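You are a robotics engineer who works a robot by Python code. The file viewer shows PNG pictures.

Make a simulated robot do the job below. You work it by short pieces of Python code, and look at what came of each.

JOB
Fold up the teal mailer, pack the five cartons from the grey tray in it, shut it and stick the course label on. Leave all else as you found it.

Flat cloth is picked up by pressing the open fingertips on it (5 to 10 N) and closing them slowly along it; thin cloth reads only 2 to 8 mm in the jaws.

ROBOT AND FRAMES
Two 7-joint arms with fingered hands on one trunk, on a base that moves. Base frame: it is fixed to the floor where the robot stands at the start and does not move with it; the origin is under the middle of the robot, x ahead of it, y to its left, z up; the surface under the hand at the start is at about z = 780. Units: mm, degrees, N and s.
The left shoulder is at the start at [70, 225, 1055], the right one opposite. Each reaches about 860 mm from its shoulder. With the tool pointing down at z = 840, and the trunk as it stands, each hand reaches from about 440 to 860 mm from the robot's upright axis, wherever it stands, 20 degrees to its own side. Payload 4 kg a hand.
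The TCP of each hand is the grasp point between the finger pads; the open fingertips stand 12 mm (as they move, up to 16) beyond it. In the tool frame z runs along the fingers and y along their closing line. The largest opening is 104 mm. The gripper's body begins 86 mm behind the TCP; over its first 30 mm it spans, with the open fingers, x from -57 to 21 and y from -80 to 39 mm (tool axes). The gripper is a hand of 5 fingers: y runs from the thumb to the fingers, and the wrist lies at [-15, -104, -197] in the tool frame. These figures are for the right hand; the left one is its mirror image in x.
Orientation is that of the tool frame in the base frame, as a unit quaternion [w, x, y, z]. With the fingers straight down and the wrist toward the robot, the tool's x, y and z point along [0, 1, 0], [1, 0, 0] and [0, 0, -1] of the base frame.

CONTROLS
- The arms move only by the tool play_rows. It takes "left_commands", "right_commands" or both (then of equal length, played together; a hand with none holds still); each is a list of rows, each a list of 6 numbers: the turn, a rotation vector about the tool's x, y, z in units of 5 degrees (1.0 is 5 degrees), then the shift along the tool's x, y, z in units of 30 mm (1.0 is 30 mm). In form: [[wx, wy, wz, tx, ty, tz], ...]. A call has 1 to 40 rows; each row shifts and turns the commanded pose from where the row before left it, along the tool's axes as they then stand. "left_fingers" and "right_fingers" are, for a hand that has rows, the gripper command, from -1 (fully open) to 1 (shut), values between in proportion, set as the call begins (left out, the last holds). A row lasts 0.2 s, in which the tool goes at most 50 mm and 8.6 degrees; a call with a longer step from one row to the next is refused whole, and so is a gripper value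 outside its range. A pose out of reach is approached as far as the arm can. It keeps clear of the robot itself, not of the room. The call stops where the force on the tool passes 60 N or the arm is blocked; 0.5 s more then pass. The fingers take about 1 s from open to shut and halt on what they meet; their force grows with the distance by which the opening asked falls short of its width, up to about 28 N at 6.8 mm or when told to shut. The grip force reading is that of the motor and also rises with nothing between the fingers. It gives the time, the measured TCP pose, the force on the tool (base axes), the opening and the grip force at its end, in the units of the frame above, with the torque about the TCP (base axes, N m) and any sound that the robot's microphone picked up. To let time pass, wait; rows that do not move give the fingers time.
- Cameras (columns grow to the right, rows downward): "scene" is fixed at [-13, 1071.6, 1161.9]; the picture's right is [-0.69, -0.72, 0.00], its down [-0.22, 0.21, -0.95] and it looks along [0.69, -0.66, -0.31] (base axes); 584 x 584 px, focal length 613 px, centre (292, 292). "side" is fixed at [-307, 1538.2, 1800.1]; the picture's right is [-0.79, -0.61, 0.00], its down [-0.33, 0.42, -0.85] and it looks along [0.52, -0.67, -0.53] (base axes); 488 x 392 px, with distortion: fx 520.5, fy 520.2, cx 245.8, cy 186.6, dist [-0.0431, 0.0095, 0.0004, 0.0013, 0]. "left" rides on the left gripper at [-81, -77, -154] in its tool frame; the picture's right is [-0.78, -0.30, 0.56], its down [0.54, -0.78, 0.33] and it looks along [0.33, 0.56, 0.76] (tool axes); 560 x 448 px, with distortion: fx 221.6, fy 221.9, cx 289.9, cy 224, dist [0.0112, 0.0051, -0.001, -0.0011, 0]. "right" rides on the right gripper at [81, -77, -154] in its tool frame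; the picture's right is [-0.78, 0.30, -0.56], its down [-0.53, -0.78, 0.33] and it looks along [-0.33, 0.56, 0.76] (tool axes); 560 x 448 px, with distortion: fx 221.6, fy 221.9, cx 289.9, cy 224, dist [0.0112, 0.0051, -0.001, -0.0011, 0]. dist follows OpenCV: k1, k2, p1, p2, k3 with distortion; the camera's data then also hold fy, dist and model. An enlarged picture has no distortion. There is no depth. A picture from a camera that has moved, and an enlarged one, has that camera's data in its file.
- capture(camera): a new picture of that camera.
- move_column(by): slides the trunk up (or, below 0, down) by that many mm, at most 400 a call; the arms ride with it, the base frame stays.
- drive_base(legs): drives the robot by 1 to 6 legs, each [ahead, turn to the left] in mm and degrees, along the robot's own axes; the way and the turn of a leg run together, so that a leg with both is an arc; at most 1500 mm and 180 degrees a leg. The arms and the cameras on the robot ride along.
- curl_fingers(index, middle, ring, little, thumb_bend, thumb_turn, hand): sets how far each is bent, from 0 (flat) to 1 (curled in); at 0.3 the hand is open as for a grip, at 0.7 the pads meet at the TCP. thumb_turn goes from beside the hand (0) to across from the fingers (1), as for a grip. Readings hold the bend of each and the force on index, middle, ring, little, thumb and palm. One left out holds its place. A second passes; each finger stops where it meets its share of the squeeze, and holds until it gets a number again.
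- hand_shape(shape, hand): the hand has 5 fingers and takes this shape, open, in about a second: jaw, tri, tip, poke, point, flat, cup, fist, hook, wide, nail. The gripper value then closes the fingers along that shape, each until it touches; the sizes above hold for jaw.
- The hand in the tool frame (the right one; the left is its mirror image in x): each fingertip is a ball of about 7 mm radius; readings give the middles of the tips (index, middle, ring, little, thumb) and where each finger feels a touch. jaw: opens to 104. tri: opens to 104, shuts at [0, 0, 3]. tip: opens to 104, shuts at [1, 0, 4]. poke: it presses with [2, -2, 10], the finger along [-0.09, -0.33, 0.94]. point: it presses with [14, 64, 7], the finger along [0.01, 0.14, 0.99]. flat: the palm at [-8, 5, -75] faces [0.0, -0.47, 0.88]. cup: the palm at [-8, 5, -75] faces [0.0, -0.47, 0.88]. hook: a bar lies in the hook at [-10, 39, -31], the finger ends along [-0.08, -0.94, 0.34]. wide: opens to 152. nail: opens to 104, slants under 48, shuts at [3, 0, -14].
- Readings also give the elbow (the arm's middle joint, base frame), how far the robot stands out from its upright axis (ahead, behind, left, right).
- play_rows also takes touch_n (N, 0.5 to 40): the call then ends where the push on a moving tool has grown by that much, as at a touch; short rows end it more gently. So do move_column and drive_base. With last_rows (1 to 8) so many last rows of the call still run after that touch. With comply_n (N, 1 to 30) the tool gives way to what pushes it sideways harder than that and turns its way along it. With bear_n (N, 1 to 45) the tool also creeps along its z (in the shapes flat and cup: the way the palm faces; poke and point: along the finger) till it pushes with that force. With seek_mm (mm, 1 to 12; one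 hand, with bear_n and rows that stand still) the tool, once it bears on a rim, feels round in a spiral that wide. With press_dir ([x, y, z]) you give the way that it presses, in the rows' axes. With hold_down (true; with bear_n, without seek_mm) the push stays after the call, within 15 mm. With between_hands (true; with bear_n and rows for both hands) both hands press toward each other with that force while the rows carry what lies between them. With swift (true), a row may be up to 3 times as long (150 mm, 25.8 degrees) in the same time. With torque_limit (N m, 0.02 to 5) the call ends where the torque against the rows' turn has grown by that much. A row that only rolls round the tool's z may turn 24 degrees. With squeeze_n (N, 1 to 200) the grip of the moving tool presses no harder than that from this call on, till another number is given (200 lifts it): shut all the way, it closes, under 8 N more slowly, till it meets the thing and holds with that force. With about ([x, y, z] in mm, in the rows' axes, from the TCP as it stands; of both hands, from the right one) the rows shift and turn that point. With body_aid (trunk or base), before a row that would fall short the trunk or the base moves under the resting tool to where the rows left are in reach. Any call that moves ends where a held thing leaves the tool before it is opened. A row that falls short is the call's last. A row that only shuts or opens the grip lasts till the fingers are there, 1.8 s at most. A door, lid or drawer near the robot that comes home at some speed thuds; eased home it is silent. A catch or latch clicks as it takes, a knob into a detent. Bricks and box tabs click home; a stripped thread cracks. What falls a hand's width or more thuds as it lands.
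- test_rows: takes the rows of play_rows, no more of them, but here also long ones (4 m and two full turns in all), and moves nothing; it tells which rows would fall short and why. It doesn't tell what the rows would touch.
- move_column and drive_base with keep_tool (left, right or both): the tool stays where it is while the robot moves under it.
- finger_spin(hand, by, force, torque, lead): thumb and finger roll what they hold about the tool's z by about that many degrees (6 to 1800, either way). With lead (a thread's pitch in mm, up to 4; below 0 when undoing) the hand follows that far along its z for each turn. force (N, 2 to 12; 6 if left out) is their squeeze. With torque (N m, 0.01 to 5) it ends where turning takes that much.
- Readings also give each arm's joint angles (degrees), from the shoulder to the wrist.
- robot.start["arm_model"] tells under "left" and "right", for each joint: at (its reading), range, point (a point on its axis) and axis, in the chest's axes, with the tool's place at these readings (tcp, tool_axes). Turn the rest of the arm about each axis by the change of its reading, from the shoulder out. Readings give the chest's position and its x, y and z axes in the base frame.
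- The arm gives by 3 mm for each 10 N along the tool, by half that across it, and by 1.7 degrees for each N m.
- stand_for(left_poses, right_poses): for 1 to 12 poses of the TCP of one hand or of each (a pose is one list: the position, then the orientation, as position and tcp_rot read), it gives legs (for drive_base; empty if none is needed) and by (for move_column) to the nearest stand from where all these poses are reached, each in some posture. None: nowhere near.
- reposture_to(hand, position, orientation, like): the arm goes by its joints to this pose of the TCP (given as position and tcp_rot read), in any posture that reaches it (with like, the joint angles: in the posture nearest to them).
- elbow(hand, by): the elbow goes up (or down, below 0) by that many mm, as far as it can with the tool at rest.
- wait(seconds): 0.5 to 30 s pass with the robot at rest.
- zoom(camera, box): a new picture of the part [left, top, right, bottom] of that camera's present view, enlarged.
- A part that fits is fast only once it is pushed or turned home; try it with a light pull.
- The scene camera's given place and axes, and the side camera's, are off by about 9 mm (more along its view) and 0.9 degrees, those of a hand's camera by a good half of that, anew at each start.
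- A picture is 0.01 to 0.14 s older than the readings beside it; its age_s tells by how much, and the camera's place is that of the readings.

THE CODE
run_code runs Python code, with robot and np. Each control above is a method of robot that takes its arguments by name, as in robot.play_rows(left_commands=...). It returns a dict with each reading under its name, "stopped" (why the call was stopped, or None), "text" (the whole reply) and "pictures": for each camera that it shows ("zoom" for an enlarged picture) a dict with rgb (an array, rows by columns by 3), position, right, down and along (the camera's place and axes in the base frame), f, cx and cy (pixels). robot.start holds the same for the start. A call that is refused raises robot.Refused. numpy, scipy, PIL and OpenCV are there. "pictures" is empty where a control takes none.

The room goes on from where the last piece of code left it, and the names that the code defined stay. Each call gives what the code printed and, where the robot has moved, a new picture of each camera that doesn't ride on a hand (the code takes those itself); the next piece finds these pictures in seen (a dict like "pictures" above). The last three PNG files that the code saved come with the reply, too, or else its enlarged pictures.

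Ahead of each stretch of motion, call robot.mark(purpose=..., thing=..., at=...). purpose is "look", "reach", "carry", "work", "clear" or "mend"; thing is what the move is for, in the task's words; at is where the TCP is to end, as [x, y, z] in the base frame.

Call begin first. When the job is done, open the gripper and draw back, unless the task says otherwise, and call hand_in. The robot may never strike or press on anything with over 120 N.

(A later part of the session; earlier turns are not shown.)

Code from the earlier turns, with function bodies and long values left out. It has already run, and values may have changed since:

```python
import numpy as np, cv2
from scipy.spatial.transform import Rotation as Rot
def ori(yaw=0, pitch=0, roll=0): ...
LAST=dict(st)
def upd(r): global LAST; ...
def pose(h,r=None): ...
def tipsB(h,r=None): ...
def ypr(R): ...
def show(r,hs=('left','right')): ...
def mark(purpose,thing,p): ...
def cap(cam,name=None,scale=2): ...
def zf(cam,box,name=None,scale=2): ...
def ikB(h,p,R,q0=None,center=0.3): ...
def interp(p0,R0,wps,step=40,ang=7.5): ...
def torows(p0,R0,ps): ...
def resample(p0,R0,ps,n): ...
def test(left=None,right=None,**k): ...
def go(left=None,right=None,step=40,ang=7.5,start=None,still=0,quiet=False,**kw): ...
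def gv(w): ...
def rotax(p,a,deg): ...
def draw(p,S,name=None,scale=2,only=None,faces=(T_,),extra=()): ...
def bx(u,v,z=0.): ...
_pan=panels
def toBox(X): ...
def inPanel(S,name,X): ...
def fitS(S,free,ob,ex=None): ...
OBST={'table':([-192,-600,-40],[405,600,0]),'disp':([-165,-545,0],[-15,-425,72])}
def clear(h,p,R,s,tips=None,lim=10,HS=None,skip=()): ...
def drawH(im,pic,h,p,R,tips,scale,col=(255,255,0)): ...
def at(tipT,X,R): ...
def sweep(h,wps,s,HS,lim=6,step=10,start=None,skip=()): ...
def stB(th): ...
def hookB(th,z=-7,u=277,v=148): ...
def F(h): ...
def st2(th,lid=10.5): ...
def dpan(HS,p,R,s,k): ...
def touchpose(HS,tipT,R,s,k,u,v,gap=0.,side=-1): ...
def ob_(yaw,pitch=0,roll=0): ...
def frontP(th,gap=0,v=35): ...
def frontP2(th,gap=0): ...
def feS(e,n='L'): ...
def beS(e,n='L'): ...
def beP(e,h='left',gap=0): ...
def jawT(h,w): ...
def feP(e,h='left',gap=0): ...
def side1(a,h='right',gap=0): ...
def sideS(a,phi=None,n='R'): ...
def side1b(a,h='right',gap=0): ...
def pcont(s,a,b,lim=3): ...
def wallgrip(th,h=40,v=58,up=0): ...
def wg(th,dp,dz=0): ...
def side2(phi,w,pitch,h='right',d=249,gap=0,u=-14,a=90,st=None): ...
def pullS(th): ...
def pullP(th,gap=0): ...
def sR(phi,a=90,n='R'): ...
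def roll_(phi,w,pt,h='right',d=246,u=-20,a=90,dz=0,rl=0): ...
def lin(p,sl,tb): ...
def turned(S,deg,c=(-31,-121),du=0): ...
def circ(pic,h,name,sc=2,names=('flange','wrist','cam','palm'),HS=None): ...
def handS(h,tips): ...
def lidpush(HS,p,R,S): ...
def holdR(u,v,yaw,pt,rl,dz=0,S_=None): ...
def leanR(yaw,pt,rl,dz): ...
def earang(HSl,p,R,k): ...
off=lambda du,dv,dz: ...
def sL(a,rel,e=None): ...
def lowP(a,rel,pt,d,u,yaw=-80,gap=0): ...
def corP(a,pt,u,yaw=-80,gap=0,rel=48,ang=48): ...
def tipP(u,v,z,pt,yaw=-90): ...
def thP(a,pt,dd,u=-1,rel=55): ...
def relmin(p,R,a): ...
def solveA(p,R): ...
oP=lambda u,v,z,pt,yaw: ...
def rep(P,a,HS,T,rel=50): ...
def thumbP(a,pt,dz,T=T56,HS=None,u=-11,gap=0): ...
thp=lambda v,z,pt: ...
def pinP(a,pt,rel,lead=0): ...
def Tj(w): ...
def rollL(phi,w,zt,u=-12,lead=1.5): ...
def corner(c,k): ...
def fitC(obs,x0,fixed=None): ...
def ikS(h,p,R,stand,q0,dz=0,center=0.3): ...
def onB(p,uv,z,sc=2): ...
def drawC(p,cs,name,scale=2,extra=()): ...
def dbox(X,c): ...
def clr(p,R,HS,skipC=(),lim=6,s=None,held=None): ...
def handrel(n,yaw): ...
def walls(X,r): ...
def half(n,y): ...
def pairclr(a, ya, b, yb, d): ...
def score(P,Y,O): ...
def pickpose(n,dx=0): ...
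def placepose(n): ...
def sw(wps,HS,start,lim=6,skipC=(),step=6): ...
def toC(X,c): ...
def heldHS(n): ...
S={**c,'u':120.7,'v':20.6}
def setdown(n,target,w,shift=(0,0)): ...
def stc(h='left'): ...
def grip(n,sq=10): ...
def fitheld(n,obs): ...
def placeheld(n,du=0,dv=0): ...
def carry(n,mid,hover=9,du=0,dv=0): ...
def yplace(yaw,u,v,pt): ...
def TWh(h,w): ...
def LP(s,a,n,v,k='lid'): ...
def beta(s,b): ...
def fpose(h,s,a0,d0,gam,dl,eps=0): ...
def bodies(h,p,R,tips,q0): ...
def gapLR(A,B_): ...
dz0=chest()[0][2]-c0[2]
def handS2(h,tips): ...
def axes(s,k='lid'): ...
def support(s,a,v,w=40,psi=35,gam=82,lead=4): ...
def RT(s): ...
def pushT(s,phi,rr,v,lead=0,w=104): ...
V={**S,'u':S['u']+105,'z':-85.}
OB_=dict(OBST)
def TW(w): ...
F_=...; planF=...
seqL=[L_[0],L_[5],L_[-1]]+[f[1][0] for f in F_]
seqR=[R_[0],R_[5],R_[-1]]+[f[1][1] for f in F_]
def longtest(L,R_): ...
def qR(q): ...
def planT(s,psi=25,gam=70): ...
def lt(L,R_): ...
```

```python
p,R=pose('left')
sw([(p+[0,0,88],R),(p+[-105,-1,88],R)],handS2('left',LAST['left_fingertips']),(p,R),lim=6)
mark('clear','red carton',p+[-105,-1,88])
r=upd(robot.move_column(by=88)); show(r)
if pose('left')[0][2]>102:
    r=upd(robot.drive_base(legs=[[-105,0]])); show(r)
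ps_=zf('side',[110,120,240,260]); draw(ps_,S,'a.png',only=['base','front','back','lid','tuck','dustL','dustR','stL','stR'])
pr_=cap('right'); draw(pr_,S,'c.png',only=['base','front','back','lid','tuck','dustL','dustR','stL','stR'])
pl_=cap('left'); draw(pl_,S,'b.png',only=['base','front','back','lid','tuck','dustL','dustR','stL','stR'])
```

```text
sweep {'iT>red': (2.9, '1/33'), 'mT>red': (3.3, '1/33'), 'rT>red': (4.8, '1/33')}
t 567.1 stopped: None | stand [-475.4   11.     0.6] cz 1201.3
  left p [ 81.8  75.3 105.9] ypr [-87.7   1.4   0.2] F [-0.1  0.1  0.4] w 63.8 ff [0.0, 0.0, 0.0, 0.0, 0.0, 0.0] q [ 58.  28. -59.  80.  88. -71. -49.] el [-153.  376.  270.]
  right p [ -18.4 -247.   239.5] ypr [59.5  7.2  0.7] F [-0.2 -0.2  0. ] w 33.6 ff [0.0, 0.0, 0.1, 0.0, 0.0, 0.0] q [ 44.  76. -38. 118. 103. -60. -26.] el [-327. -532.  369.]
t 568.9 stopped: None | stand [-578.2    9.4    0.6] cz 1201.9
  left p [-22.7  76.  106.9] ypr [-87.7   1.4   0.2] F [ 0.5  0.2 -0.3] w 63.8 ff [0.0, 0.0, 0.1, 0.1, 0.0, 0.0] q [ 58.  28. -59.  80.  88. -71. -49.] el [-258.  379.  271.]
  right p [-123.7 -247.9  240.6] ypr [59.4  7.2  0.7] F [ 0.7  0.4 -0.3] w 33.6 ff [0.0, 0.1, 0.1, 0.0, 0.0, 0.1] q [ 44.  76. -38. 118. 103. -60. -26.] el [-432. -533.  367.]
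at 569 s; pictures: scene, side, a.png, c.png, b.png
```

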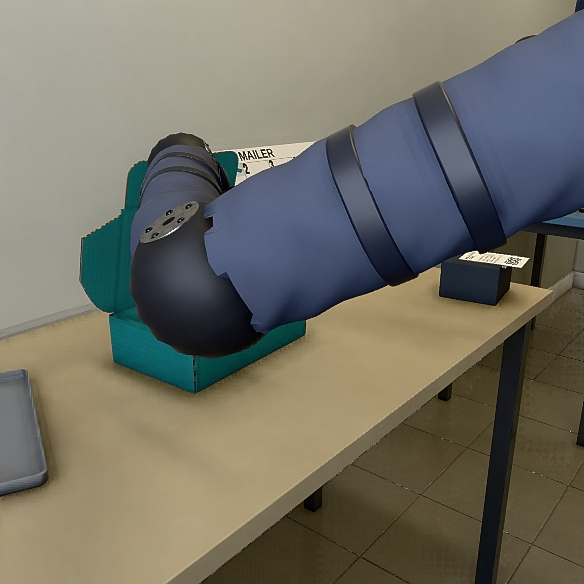

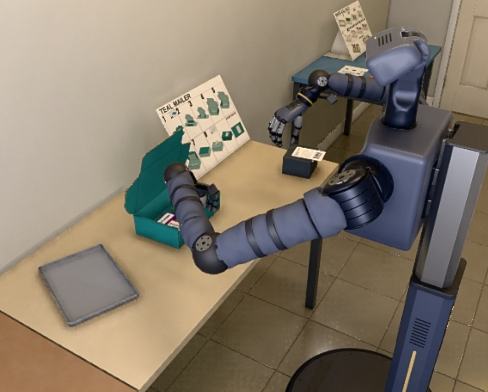

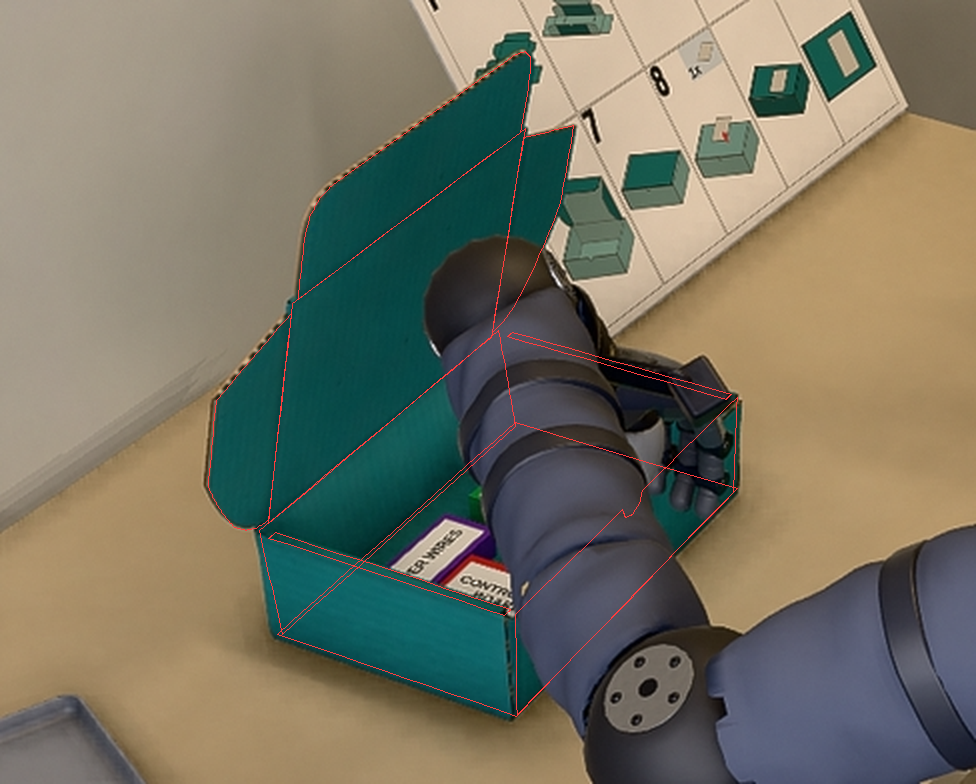

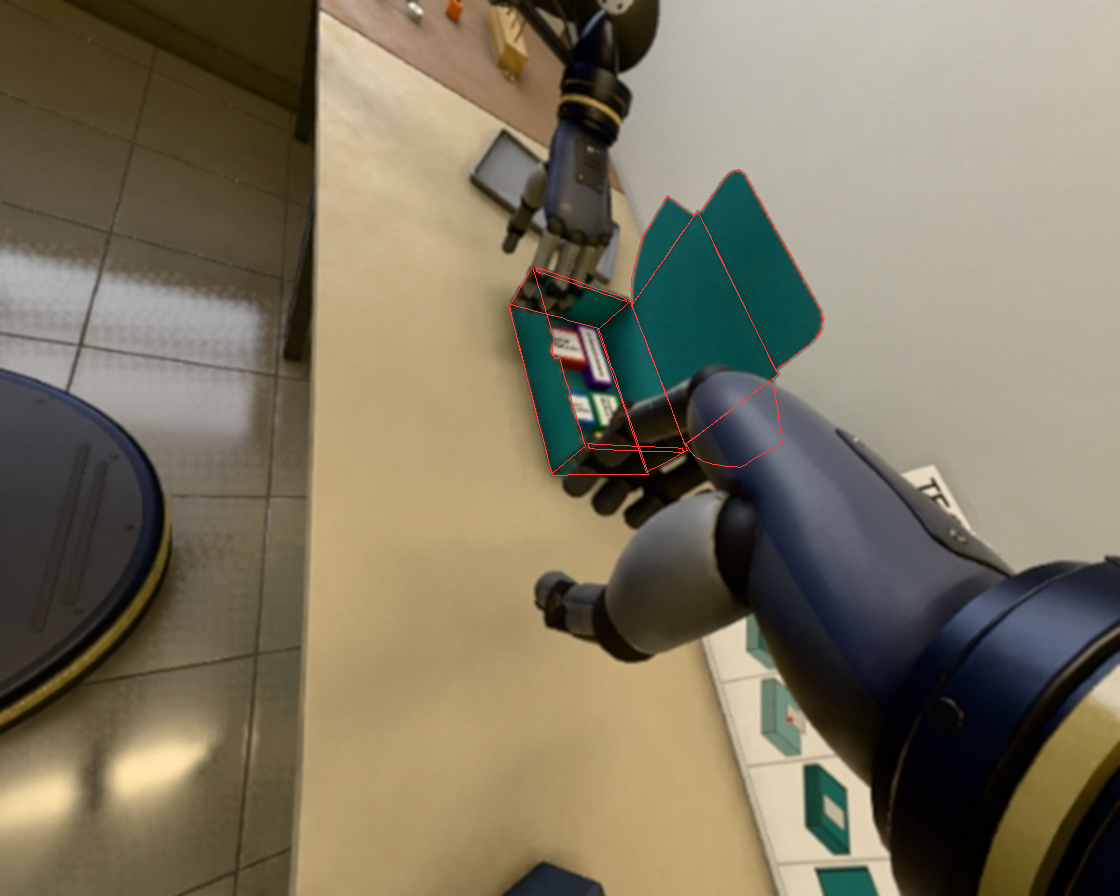

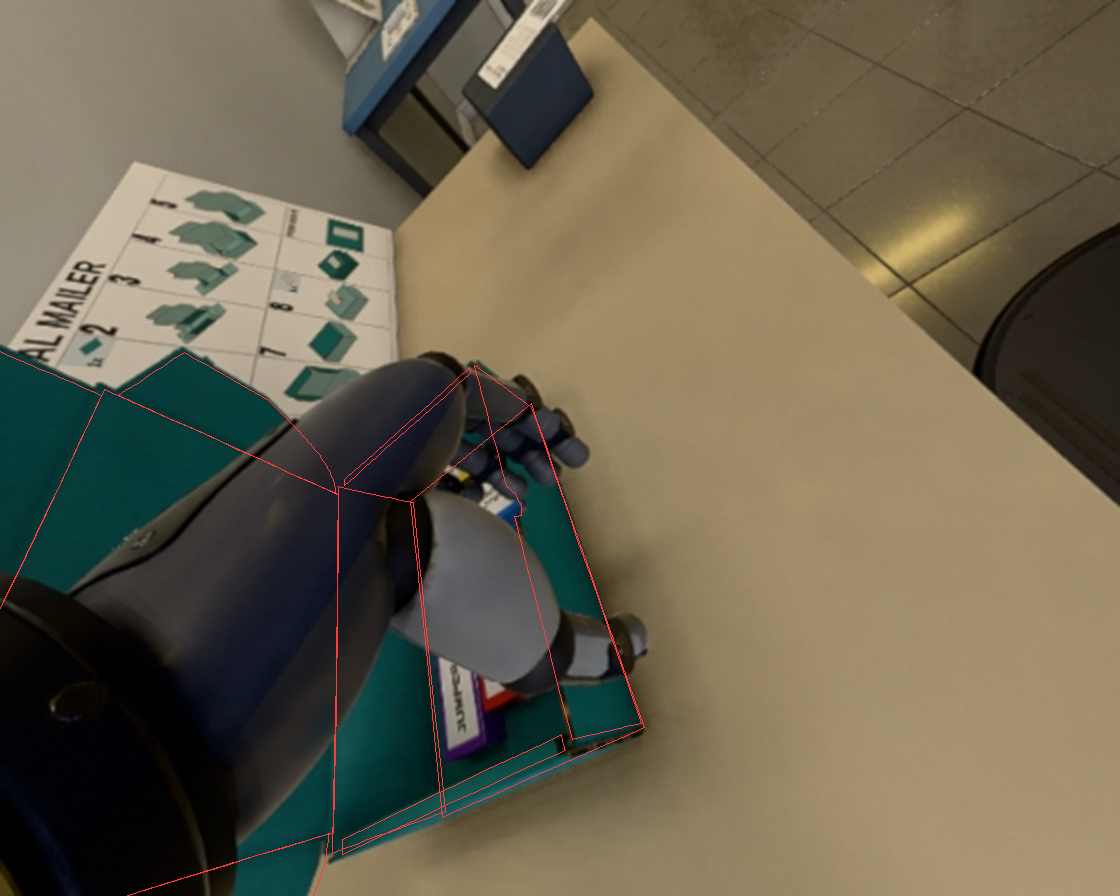

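```python
S.setdefault('tuck',0)
ph,L_,R_=planT(S,22,63); a_,v_,n_=axes(S)
WLa=[(bx(-90,70,150),ob_(-50,8,0)),(L_[0][0]+40*n_-8*a_,L_[0][1]),(L_[0][0]+7*n_,L_[0][1],15)]
WRa=[(bx(-105,-120,305),ob_(35,15)),(R_[0][0]+42*a_+22*n_,R_[0][1]),(R_[0][0]+32*a_-7*n_,R_[0][1],25),(R_[0][0]-5*n_,R_[0][1],16)]
def both(WL,WR,wl,wr,s,lim=8,start=None,step=40,ang=7.5,sl=None,skip=()):
    st={h:(start or {}).get(h) or pose(h) for h in('left','right')}
    P={'left':interp(*st['left'],WL,step,ang),'right':interp(*st['right'],WR,step,ang)}; n=max(map(len,P.values()))
    P={h:resample(*st[h],x,n*3) for h,x in P.items()}; q={h:np.array(LAST[h+'_joint angles']) for h in P}; w={'left':wl,'right':wr}; worst={h:{} for h in P}; g=(999,)
    for i in range(n*3):
        ss=sl(i/(n*3-1)) if sl else s; b={}
        for h in P:
            b[h]=bodies(h,*P[h][i],TWh(h,w[h]),q[h]); q[h]=b[h][3]
            for k,v in clear(h,*P[h][i],ss,HS=handS2(h,TWh(h,w[h])),lim=lim,skip=skip).items():
                if v<worst[h].get(k,(99,))[0]: worst[h][k]=(v,round((i+1)/3,1))
        g=min(g,gapLR(b['left'],b['right'])+(round((i+1)/3,1),))
    print('rows',n,'gap',g,'q',{h:x.round() for h,x in q.items()})
    for h in P: print(' ',h,dict(sorted(worst[h].items(),key=lambda x:x[1][0])))
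print(ypr(L_[0][1]),toBox(L_[0][0]),toBox(R_[0][0]))
both(WLa,WRa,40,104,S,lim=10)
test(WLa,WRa)
F_=planF(S,77); print(lt([WLa[0][:2],L_[0],L_[5],L_[-1]]+[f[1][0] for f in F_],[WRa[0][:2],R_[0],R_[5],R_[-1]]+[f[1][1] for f in F_]))
```

```text
[ 26.1  12.1 -68. ] [ 19.5 -26.8 186.3] [ -2.8  -3.2 263.3]
rows 21 gap (29, 't1', 'tT', 21.0) q {'left': array([ 35.,   8., -34.,  79.,   3., -26.,  88.]), 'right': array([ 76.,  19., -70.,  82.,  37., -58.,  44.])}
  left {'m1>lid': (3.0, 21.0), 'm2>lid': (3.0, 21.0), 'm3>lid': (6.3, 21.0), 'i2>lid': (6.6, 21.0), 'i3>lid': (6.6, 21.0), 'i1>lid': (6.9, 21.0), 'i1>tuck': (8.7, 21.0), 'i2>tuck': (8.7, 21.0), 'r2>lid': (9.2, 21.0), 'r1>lid': (9.3, 21.0)}
  right {'i3>tuck': (3.6, 21.0), 'i2>tuck': (3.6, 21.0), 'iT>tuck': (5.0, 21.0)}
rows 21 every row is in reach
left fingertips at the last pose, as now bent (base frame): [[764.0, 544.0, 977.0], [764.0, 551.0, 961.0], [761.0, 562.0, 947.0], [755.0, 578.0, 939.0], [698.0, 504.0, 955.0]]
right fingertips at the last pose, as now bent (base frame): [[732.0, 568.0, 1050.0], [740.0, 553.0, 1050.0], [748.0, 538.0, 1054.0], [752.0, 524.0, 1066.0], [694.0, 540.0, 1034.0]]
every row is in reach
at 569 s; pictures: scene, side
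```

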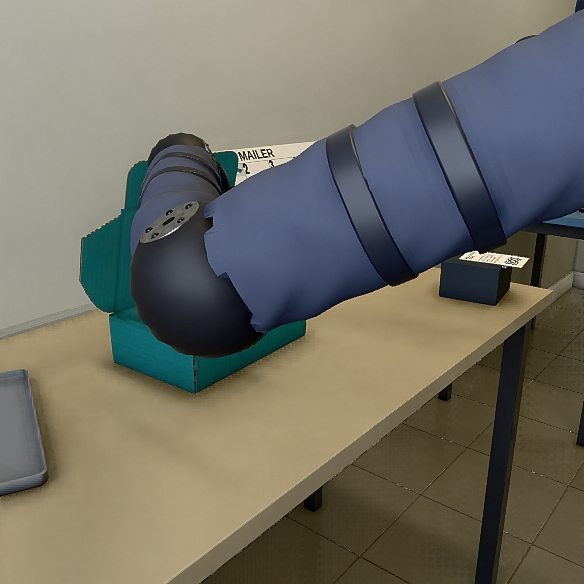

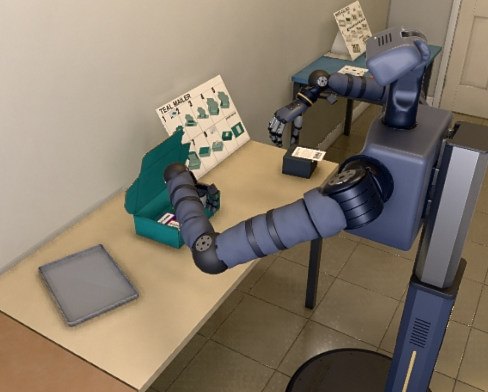

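```python
both(L_[1:],R_[1:],40,104,S,lim=-9,start={'left':L_[0],'right':R_[0]})
def RT(s): return ori(s['yaw']+26,18)
ph,L_,R_=planT(S,22,63)
both(L_[1:],R_[1:],40,104,S,lim=-9,start={'left':L_[0],'right':R_[0]})
for p,r_ in zip(ph,R_): print(p,clear('right',*r_,{**S,'tuck':p},HS=handS2('right',TWh('right',104)),lim=3))
```

```text
rows 9 gap (19, 'palm', 'iT', 6.0) q {'left': array([ 35.,   5., -33.,  66.,   2., -15.,  87.]), 'right': array([ 63.,  23., -68.,  93.,  25., -60.,  49.])}
  left {}
  right {}
rows 9 gap (19, 'palm', 'iT', 6.0) q {'left': array([ 35.,   5., -33.,  66.,   2., -15.,  87.]), 'right': array([ 64.,  25., -66.,  90.,  37., -54.,  36.])}
  left {}
  right {}
0 {'i3>tuck': -0.9, 'i2>tuck': -0.2, 'iT>tuck': -0.0}
12 {'iT>tuck': -1.8, 'i3>tuck': -0.5, 'i2>tuck': 0.3}
24 {'iT>tuck': -2.9, 'i3>tuck': -0.2, 'i2>tuck': 2.2, 'mT>tuck': 2.7}
36 {'iT>tuck': -2.6, 'i3>tuck': 1.3, 'mT>tuck': 1.8}
48 {'iT>tuck': -2.3, 'mT>tuck': 0.6, 'i3>tuck': 2.6}
60 {'iT>tuck': -2.0, 'mT>tuck': -0.7}
72 {'mT>tuck': -1.5, 'iT>tuck': -1.3}
84 {'mT>tuck': -2.4, 'iT>tuck': -0.5, 'rT>tuck': 0.8}
96 {'mT>tuck': -3.2, 'rT>tuck': -1.6, 'iT>tuck': 0.3, 'm3>tuck': 2.9}
108 {'rT>tuck': -4.0, 'mT>tuck': -3.8, 'iT>tuck': 1.0, 'm3>tuck': 1.5, 'r3>tuck': 1.7}
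at 569 s; pictures: none, as the robot has not moved
```

```python
WRa=[(bx(-105,-120,305),ob_(38,14)),(R_[0][0]+42*a_+22*n_,R_[0][1]),(R_[0][0]+32*a_-7*n_,R_[0][1],25),(R_[0][0]-5*n_,R_[0][1],16)]
mark('reach','tuck flap of the teal mailer',WRa[-1][0])
r=go(WLa,WRa,left_fingers=gv(40),right_fingers=-1,squeeze_n=200)
print(pose('left')[0]-WLa[-1][0],pose('right')[0]-WRa[-1][0])
print('right tips in lid frame',[(inPanel(S,'lid',x)-[152.2,0,1.4]).round(1) for x in tipsB('right')])
ps_=zf('side',[110,100,240,240]); draw(ps_,S,'a.png',only=['lid','tuck'])
pr_=cap('right'); draw(pr_,S,'c.png',only=['lid','tuck']); pl_=cap('left'); draw(pl_,S,'b.png',only=['lid','tuck'])
```

```text
t 574.1 stopped: None | stand [-578.2    9.4    0.6] cz 1202.8
  left p [134.3  -6.4 184.5] ypr [ 26.   12.2 -68. ] F [-0.1 -0.1  0.9] w 39.0 ff [0.0, 0.1, 0.1, 0.1, 0.0, 0.1] q [ 30.  -0. -22.  80.  11. -27.  67.] el [-329.  225.  150.]
  right p [124.3  10.8 267.8] ypr [29.9 18.3 -0.1] F [ 0.3  0.8 -0.1] w 101.7 ff [0.0, 0.0, 0.0, 0.1, 0.1, 0.0] q [ 69.  17. -56.  79.  43. -59.  23.] el [-207. -298.  317.]
  > left joints allow a turn about the tool's z of: [100.0, -20.0]
  > right joints allow a turn about the tool's z of: [110.0, -80.0]
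[-1.4 -1.  -0.3] [-3.   0.2  1.4]
right tips in lid frame [array([214.3,  20.7, -11.2]), array([211.5,   6.3, -17.7]), array([214.7, -10.8, -25.8]), array([229.8, -28.2, -26.6]), array([201.2, -34.8,  94.3])]
at 574 s; pictures: scene, side, a.png, c.png, b.png
```

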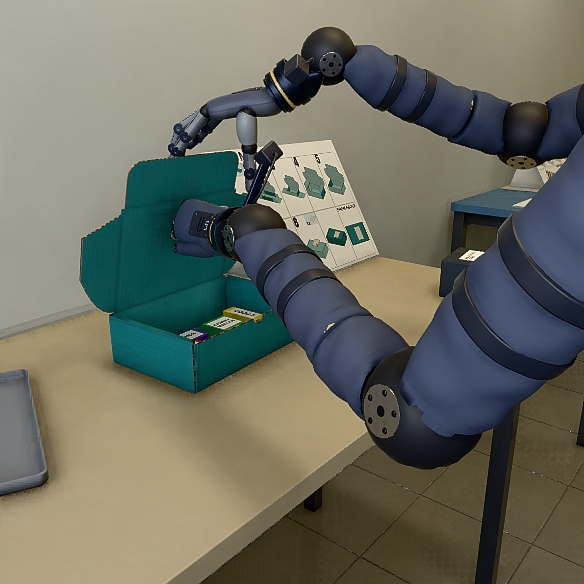

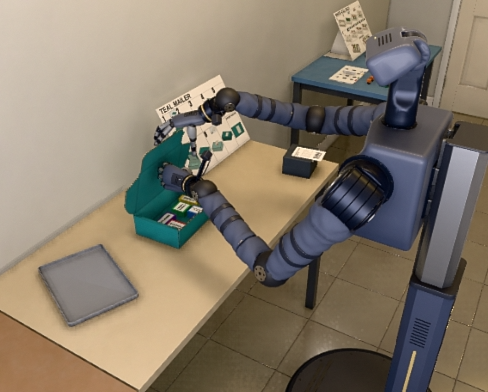

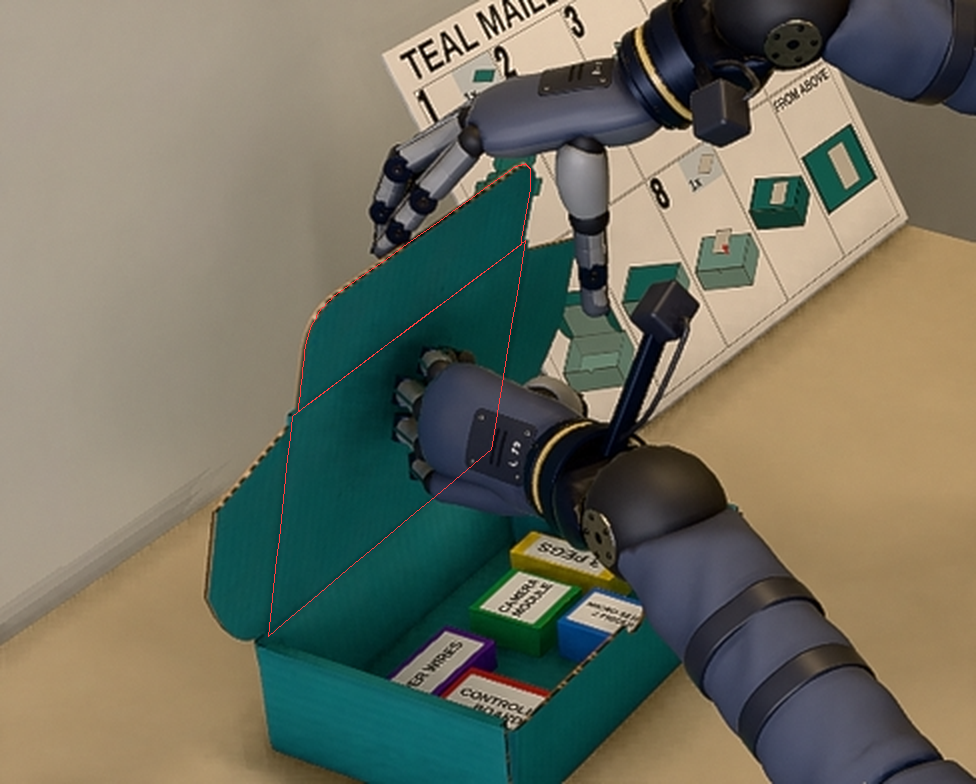

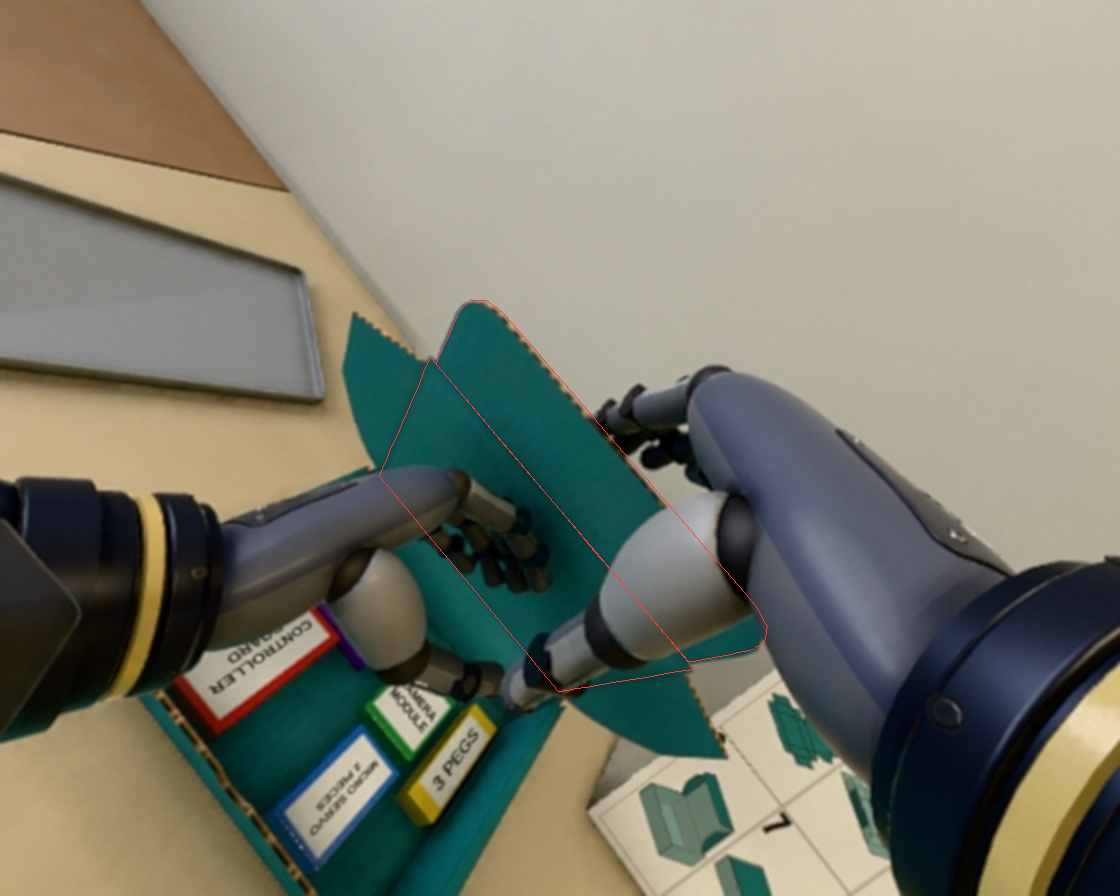

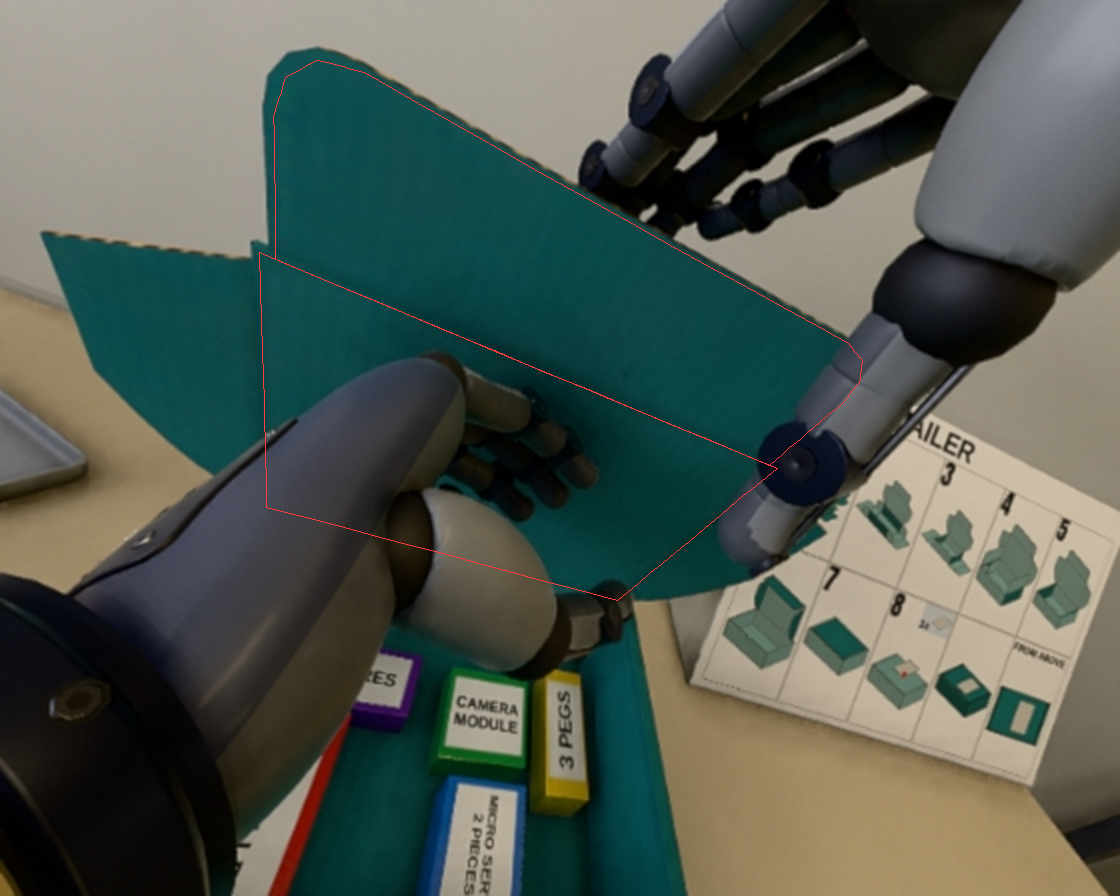

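```python
def rows2(WL,WR,k=1,start=None):
    out={}
    for h,w in (('left',WL),('right',WR)):
        if w is None: continue
        st=(start or {}).get(h) or pose(h); out[h+'_commands']=torows(*st,resample(*st,[x[:2] for x in w],len(w)*k))
    return out
def go2(WL,WR,k=1,start=None,still=0,**kw):
    a=rows2(WL,WR,k,start)
    for x in a: a[x]=a[x]+[[0]*6]*still
    t=robot.test_rows(**a)['text']
    if 'every row is in reach' not in t: print('NOT PLAYED',t); return None
    r=upd(robot.play_rows(**a,**kw)); show(r,[x.split('_')[0] for x in a]); return r
mark('work','tuck flap of the teal mailer',R_[5][0])
r=go2(L_[:6],R_[:6],2)
print(pose('left')[0]-L_[5][0],pose('right')[0]-R_[5][0])
s={**S,'tuck':60}
ps_=zf('side',[110,100,240,240]); draw(ps_,s,'a.png',only=['lid','tuck','base'])
pr_=cap('right'); draw(pr_,s,'c.png',only=['lid','tuck']); pc_=zf('scene',[60,110,320,400]); draw(pc_,s,'b.png',1.5,only=['lid','tuck','base'])
```

```text
t 577.0 stopped: None | stand [-578.2    9.4    0.6] cz 1200.2
  left p [146.9  -3.7 163. ] ypr [ 26.4  12.2 -68. ] F [-5.2 -0.7 -1.9] w 40.0 ff [5.0, 0.0, 0.0, 0.0, 0.1, 0.0] q [ 31.  -1. -23.  74.  12. -22.  66.] el [-327.  225.  149.]
  right p [ 84.7   7.2 233.8] ypr [29.  18.2  0.3] F [4.6 1.8 1.5] w 101.4 ff [4.2, 0.1, 0.1, 0.0, 0.1, 0.0] q [ 64.  22. -58.  90.  38. -61.  31.] el [-220. -321.  293.]
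  > left_touch: [[-12.6, 46.2, -33.7], -, -, -, -]
  > right_touch: [[7.5, 48.6, 7.5], -, -, -, -]
  > left joints allow a turn about the tool's z of: [80.0, -20.0]
  > right joints allow a turn about the tool's z of: [140.0, -110.0]
[-0.5  1.  -1.9] [ 3.2 -0.5  1.7]
at 577 s; pictures: scene, side, a.png, c.png, b.png
```

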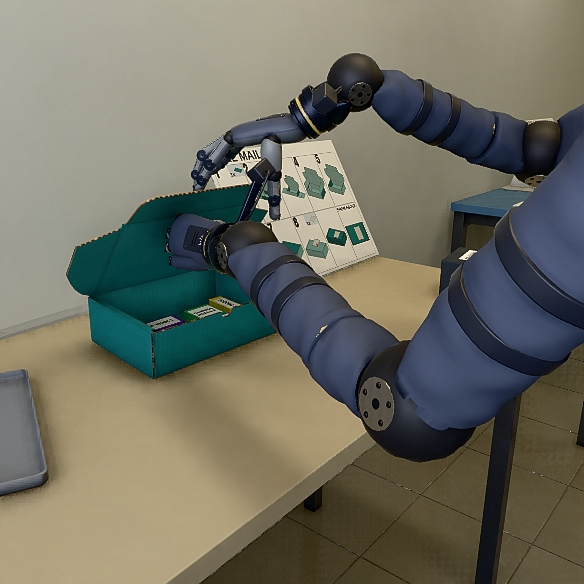

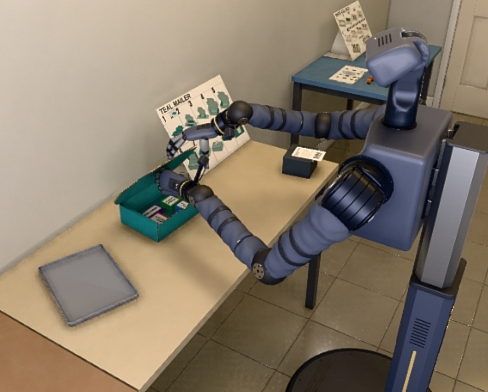

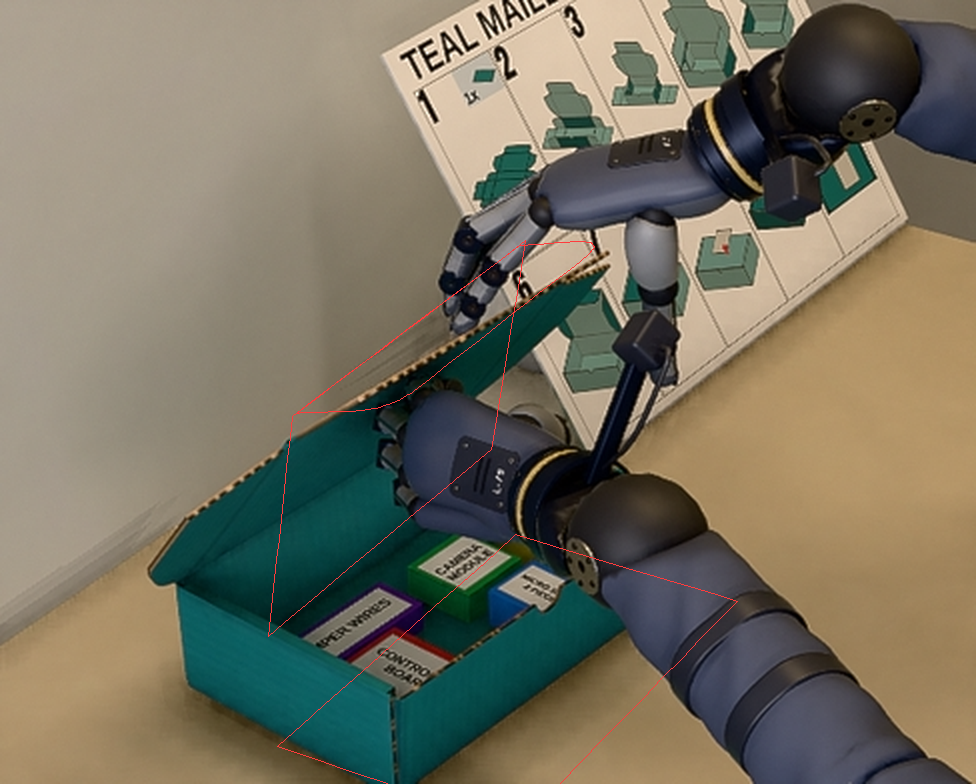

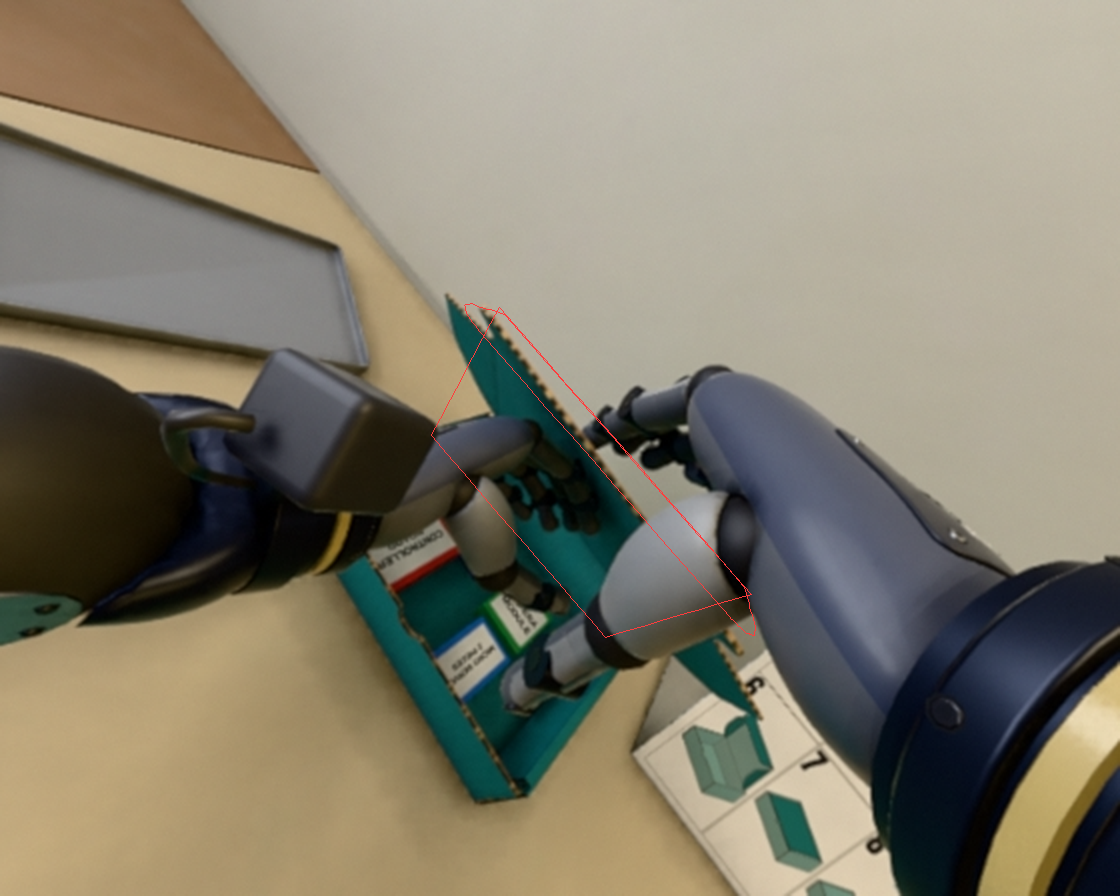

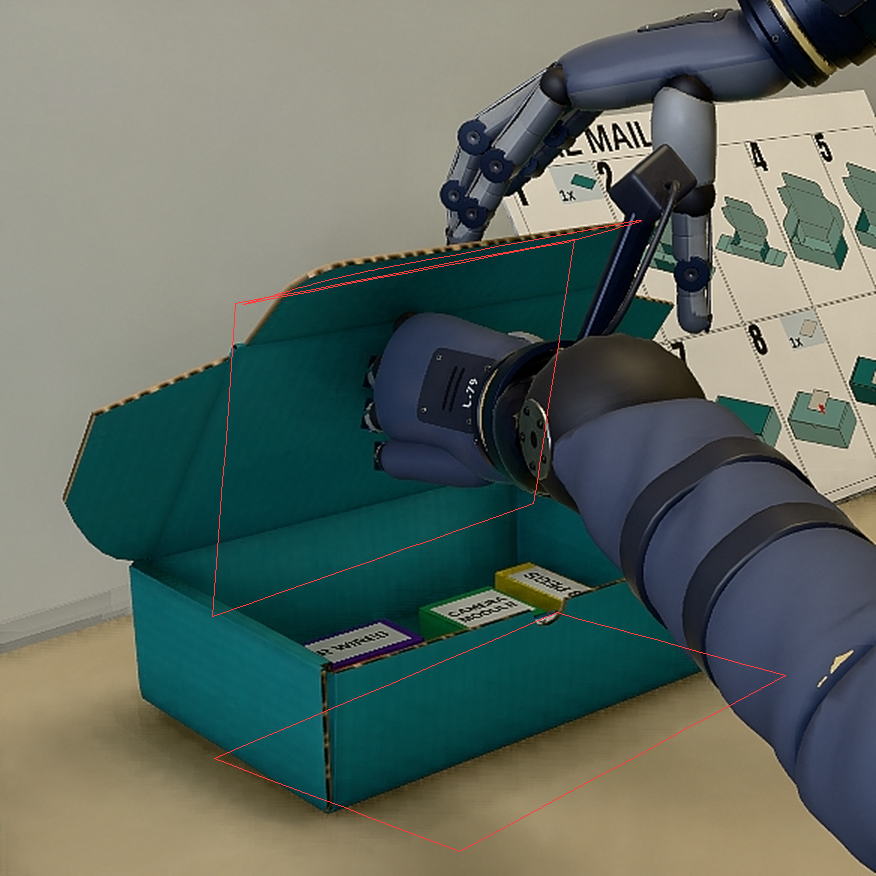

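```python
ob=[(pc_,1.5,(331,812),'base',-82.7,127,0),(pc_,1.5,(142,699),'base',82.7,127,0),(pc_,1.5,(331,667),'front',-152.5,123),(pc_,1.5,(235,346),'lid',311.5,114.5),(pc_,1.5,(94,413),'dustL',283,176.5),(pc_,1.5,(66,500),'dustL',222,176.5),(pc_,1.5,(673,304),'dustR',283,-176.5),(pc_,1.5,(322,273),'tuck',376.5,88),(pc_,1.5,(136,562),'back',152.2,123),
(ps_,2,(189,686),'base',82.7,127,0),(ps_,2,(395,692),'front',-152.5,123),(ps_,2,(188,519),'dustL',283,176.5),(ps_,2,(150,572),'dustL',222,176.5),
(pr_,2,(447,295),'dustL',283,176.5),(pr_,2,(761,718),'dustR',283,-176.5),(pr_,2,(477,802),'base',-82.7,-127,0),(pr_,2,(521,793),'front',-152.5,-123),(pr_,2,(742,652),'lid',311.5,-114.5)]
S2=fitS({**S,'u':190,'lid':44,'tuck':15},['u','v','yaw','lid','tuck','back'],ob); print(180-S2['back']-S2['lid'])
draw(ps_,S2,'a.png',only=['lid','tuck','base','dustL','dustR','front']); draw(pr_,S2,'c.png',only=['lid','tuck','dustL','dustR','front']); draw(pc_,S2,'b.png',1.5,only=['lid','tuck','base','dustL','dustR','front'])
for h in('left','right'):
    p,R=pose(h); t=np.array(eval(str(LAST[h+'_touch']).replace('-,','None,').replace('-]','None]'))[0]) if isinstance(LAST[h+'_touch'],str) else np.array(LAST[h+'_touch'][0],float)
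    X=p+R@t; print(h,'touch in lid',(inPanel(S2,'lid',X)-[152.2,0,1.4]).round(1),'in tuck',(inPanel(S2,'tuck',X)-[311.5,0,1.4]).round(1))
```

```text
{'u': 182.6, 'v': 15.25, 'yaw': -5.12, 'lid': 33.13, 'tuck': 17.4, 'back': 90.91} res [ 1.2  6.5  2.2  1.6  1.4  4.1  2.4  7.9  9.3  3.9  3.   4.   0.5  6.6  1.8  4.   4.5 12.6] []
55.96
left touch in lid [155.4  21.5   8.1] in tuck [-1.3 21.5  8.9]
right touch in lid [219.5  16.7  21.9] in tuck [64.  16.7  2.9]
at 577 s; pictures: a.png, c.png, b.png
```

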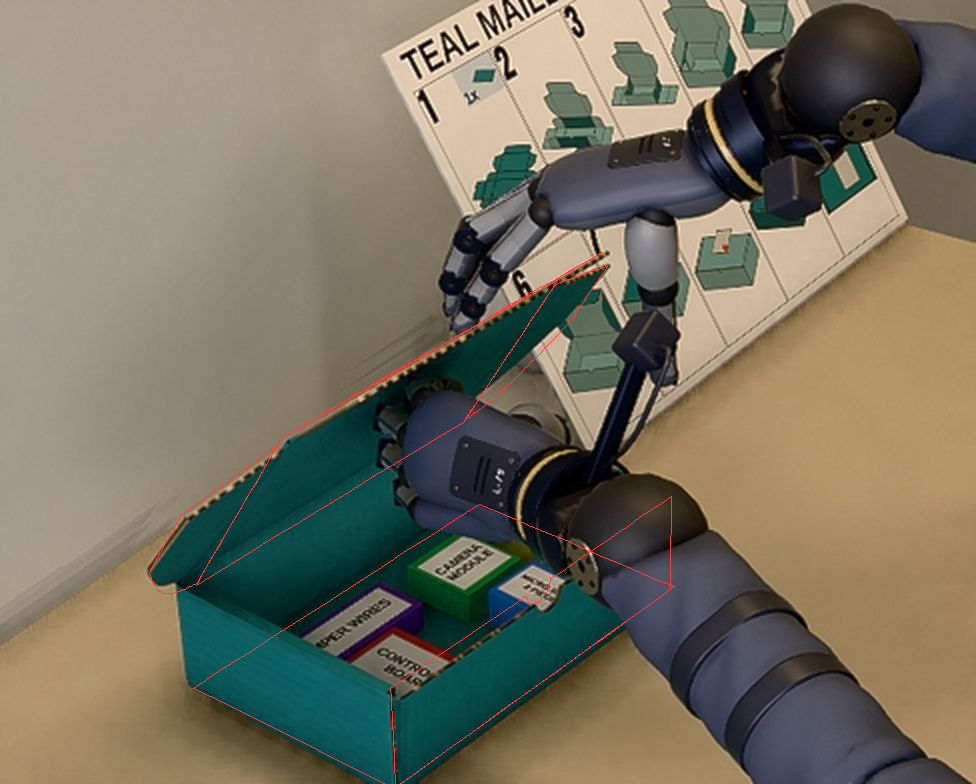

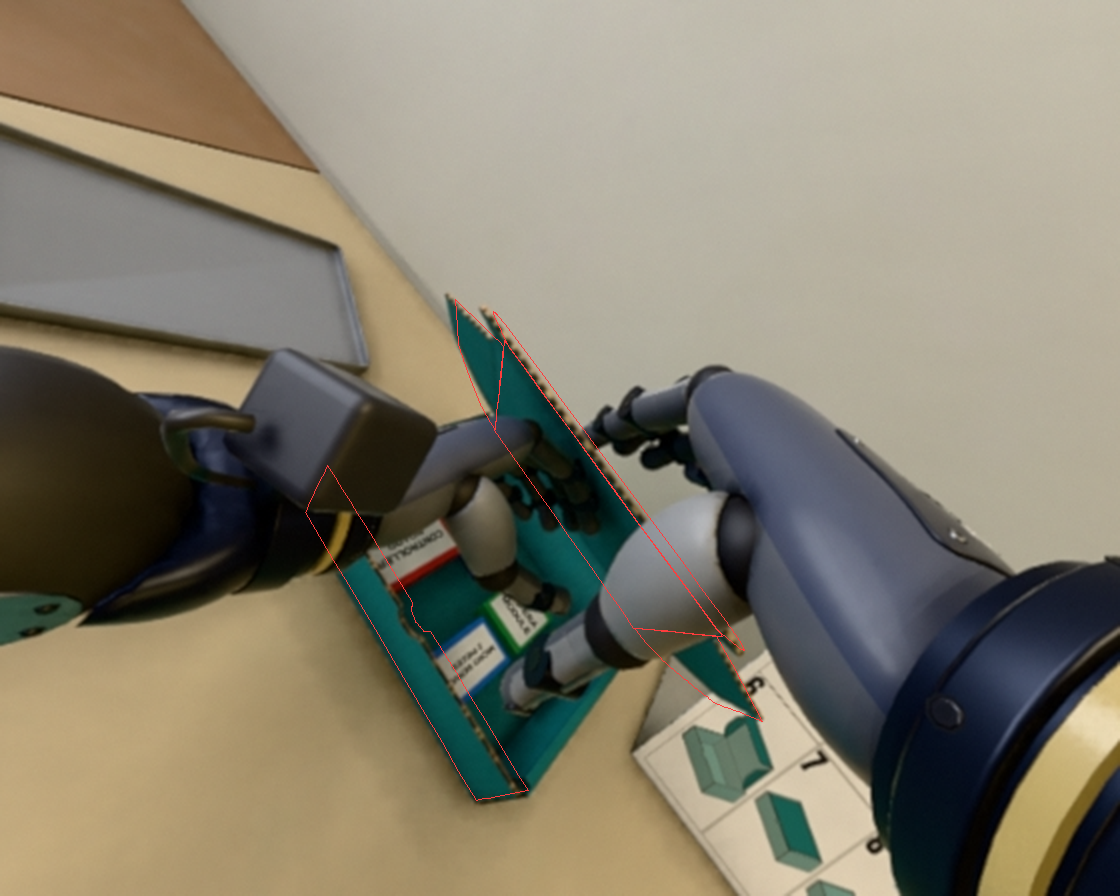

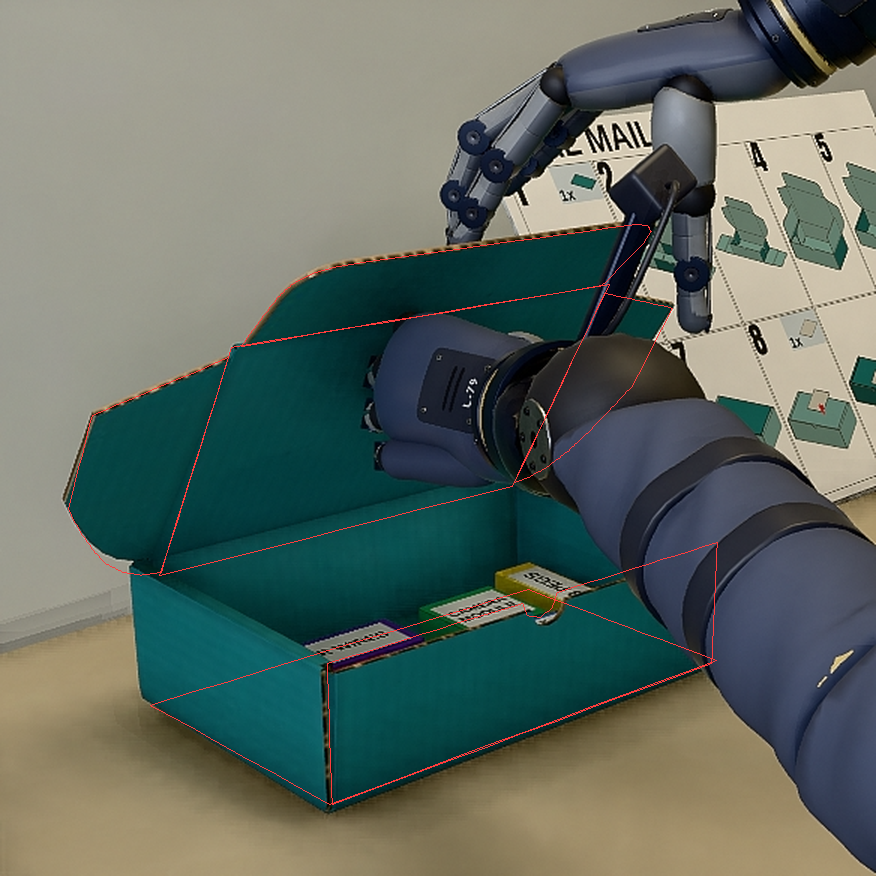

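```python
def panels(S):
    out=_pan(S); t=S.get('tip',0.)
    if t==0: return out
    M0=out['base'][0]; M=M0@rotax((-82.7,0,0),(0,-1,0),t)@np.linalg.inv(M0)
    return {k:(M@a,b) for k,(a,b) in out.items()}
S2=fitS({**S2,'tip':2},['u','v','yaw','lid','tuck','back','tip'],ob); print('beta',180-S2['back']-S2['lid']-S2['tip'])
draw(ps_,S2,'a.png',only=['lid','tuck','base','dustL','dustR','front']); draw(pr_,S2,'c.png',only=['lid','tuck','dustL','dustR','front']); draw(pc_,S2,'b.png',1.5,only=['lid','tuck','base','dustL','dustR','front'])
def touches(h,s):
    p,R=pose(h); T=LAST[h+'_touch']; T=eval(T.replace('-,','None,').replace('-]','None]')) if isinstance(T,str) else T
    for i,t in enumerate(T):
        if t is None or isinstance(t,str): continue
        X=p+R@np.array(t,float); print(h,'imrlt'[i],X.round(1),'lid',(inPanel(s,'lid',X)-[152.2,0,1.4]).round(1),'tuck',(inPanel(s,'tuck',X)-[311.5,0,1.4]).round(1))
touches('left',S2); touches('right',S2)
```

```text
{'u': 182.55, 'v': 17.07, 'yaw': -4.64, 'lid': 38.79, 'tuck': 13.85, 'back': 86.12, 'tip': 2.51} res [ 1.6  0.5  0.2  0.3  0.3  0.6  0.3 10.2  1.9  1.   0.3  2.3  2.   2.5  1.8  2.7  2.3 12.9] []
beta 52.58
left i [171.   37.9 196.5] lid [151.3  19.8   5.1] tuck [-6.6 19.8  6.9]
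right i [123.5  37.3 241.9] lid [216.1  15.4  15.1] tuck [58.7 15.4  1.1]
at 577 s; pictures: a.png, c.png, b.png
```

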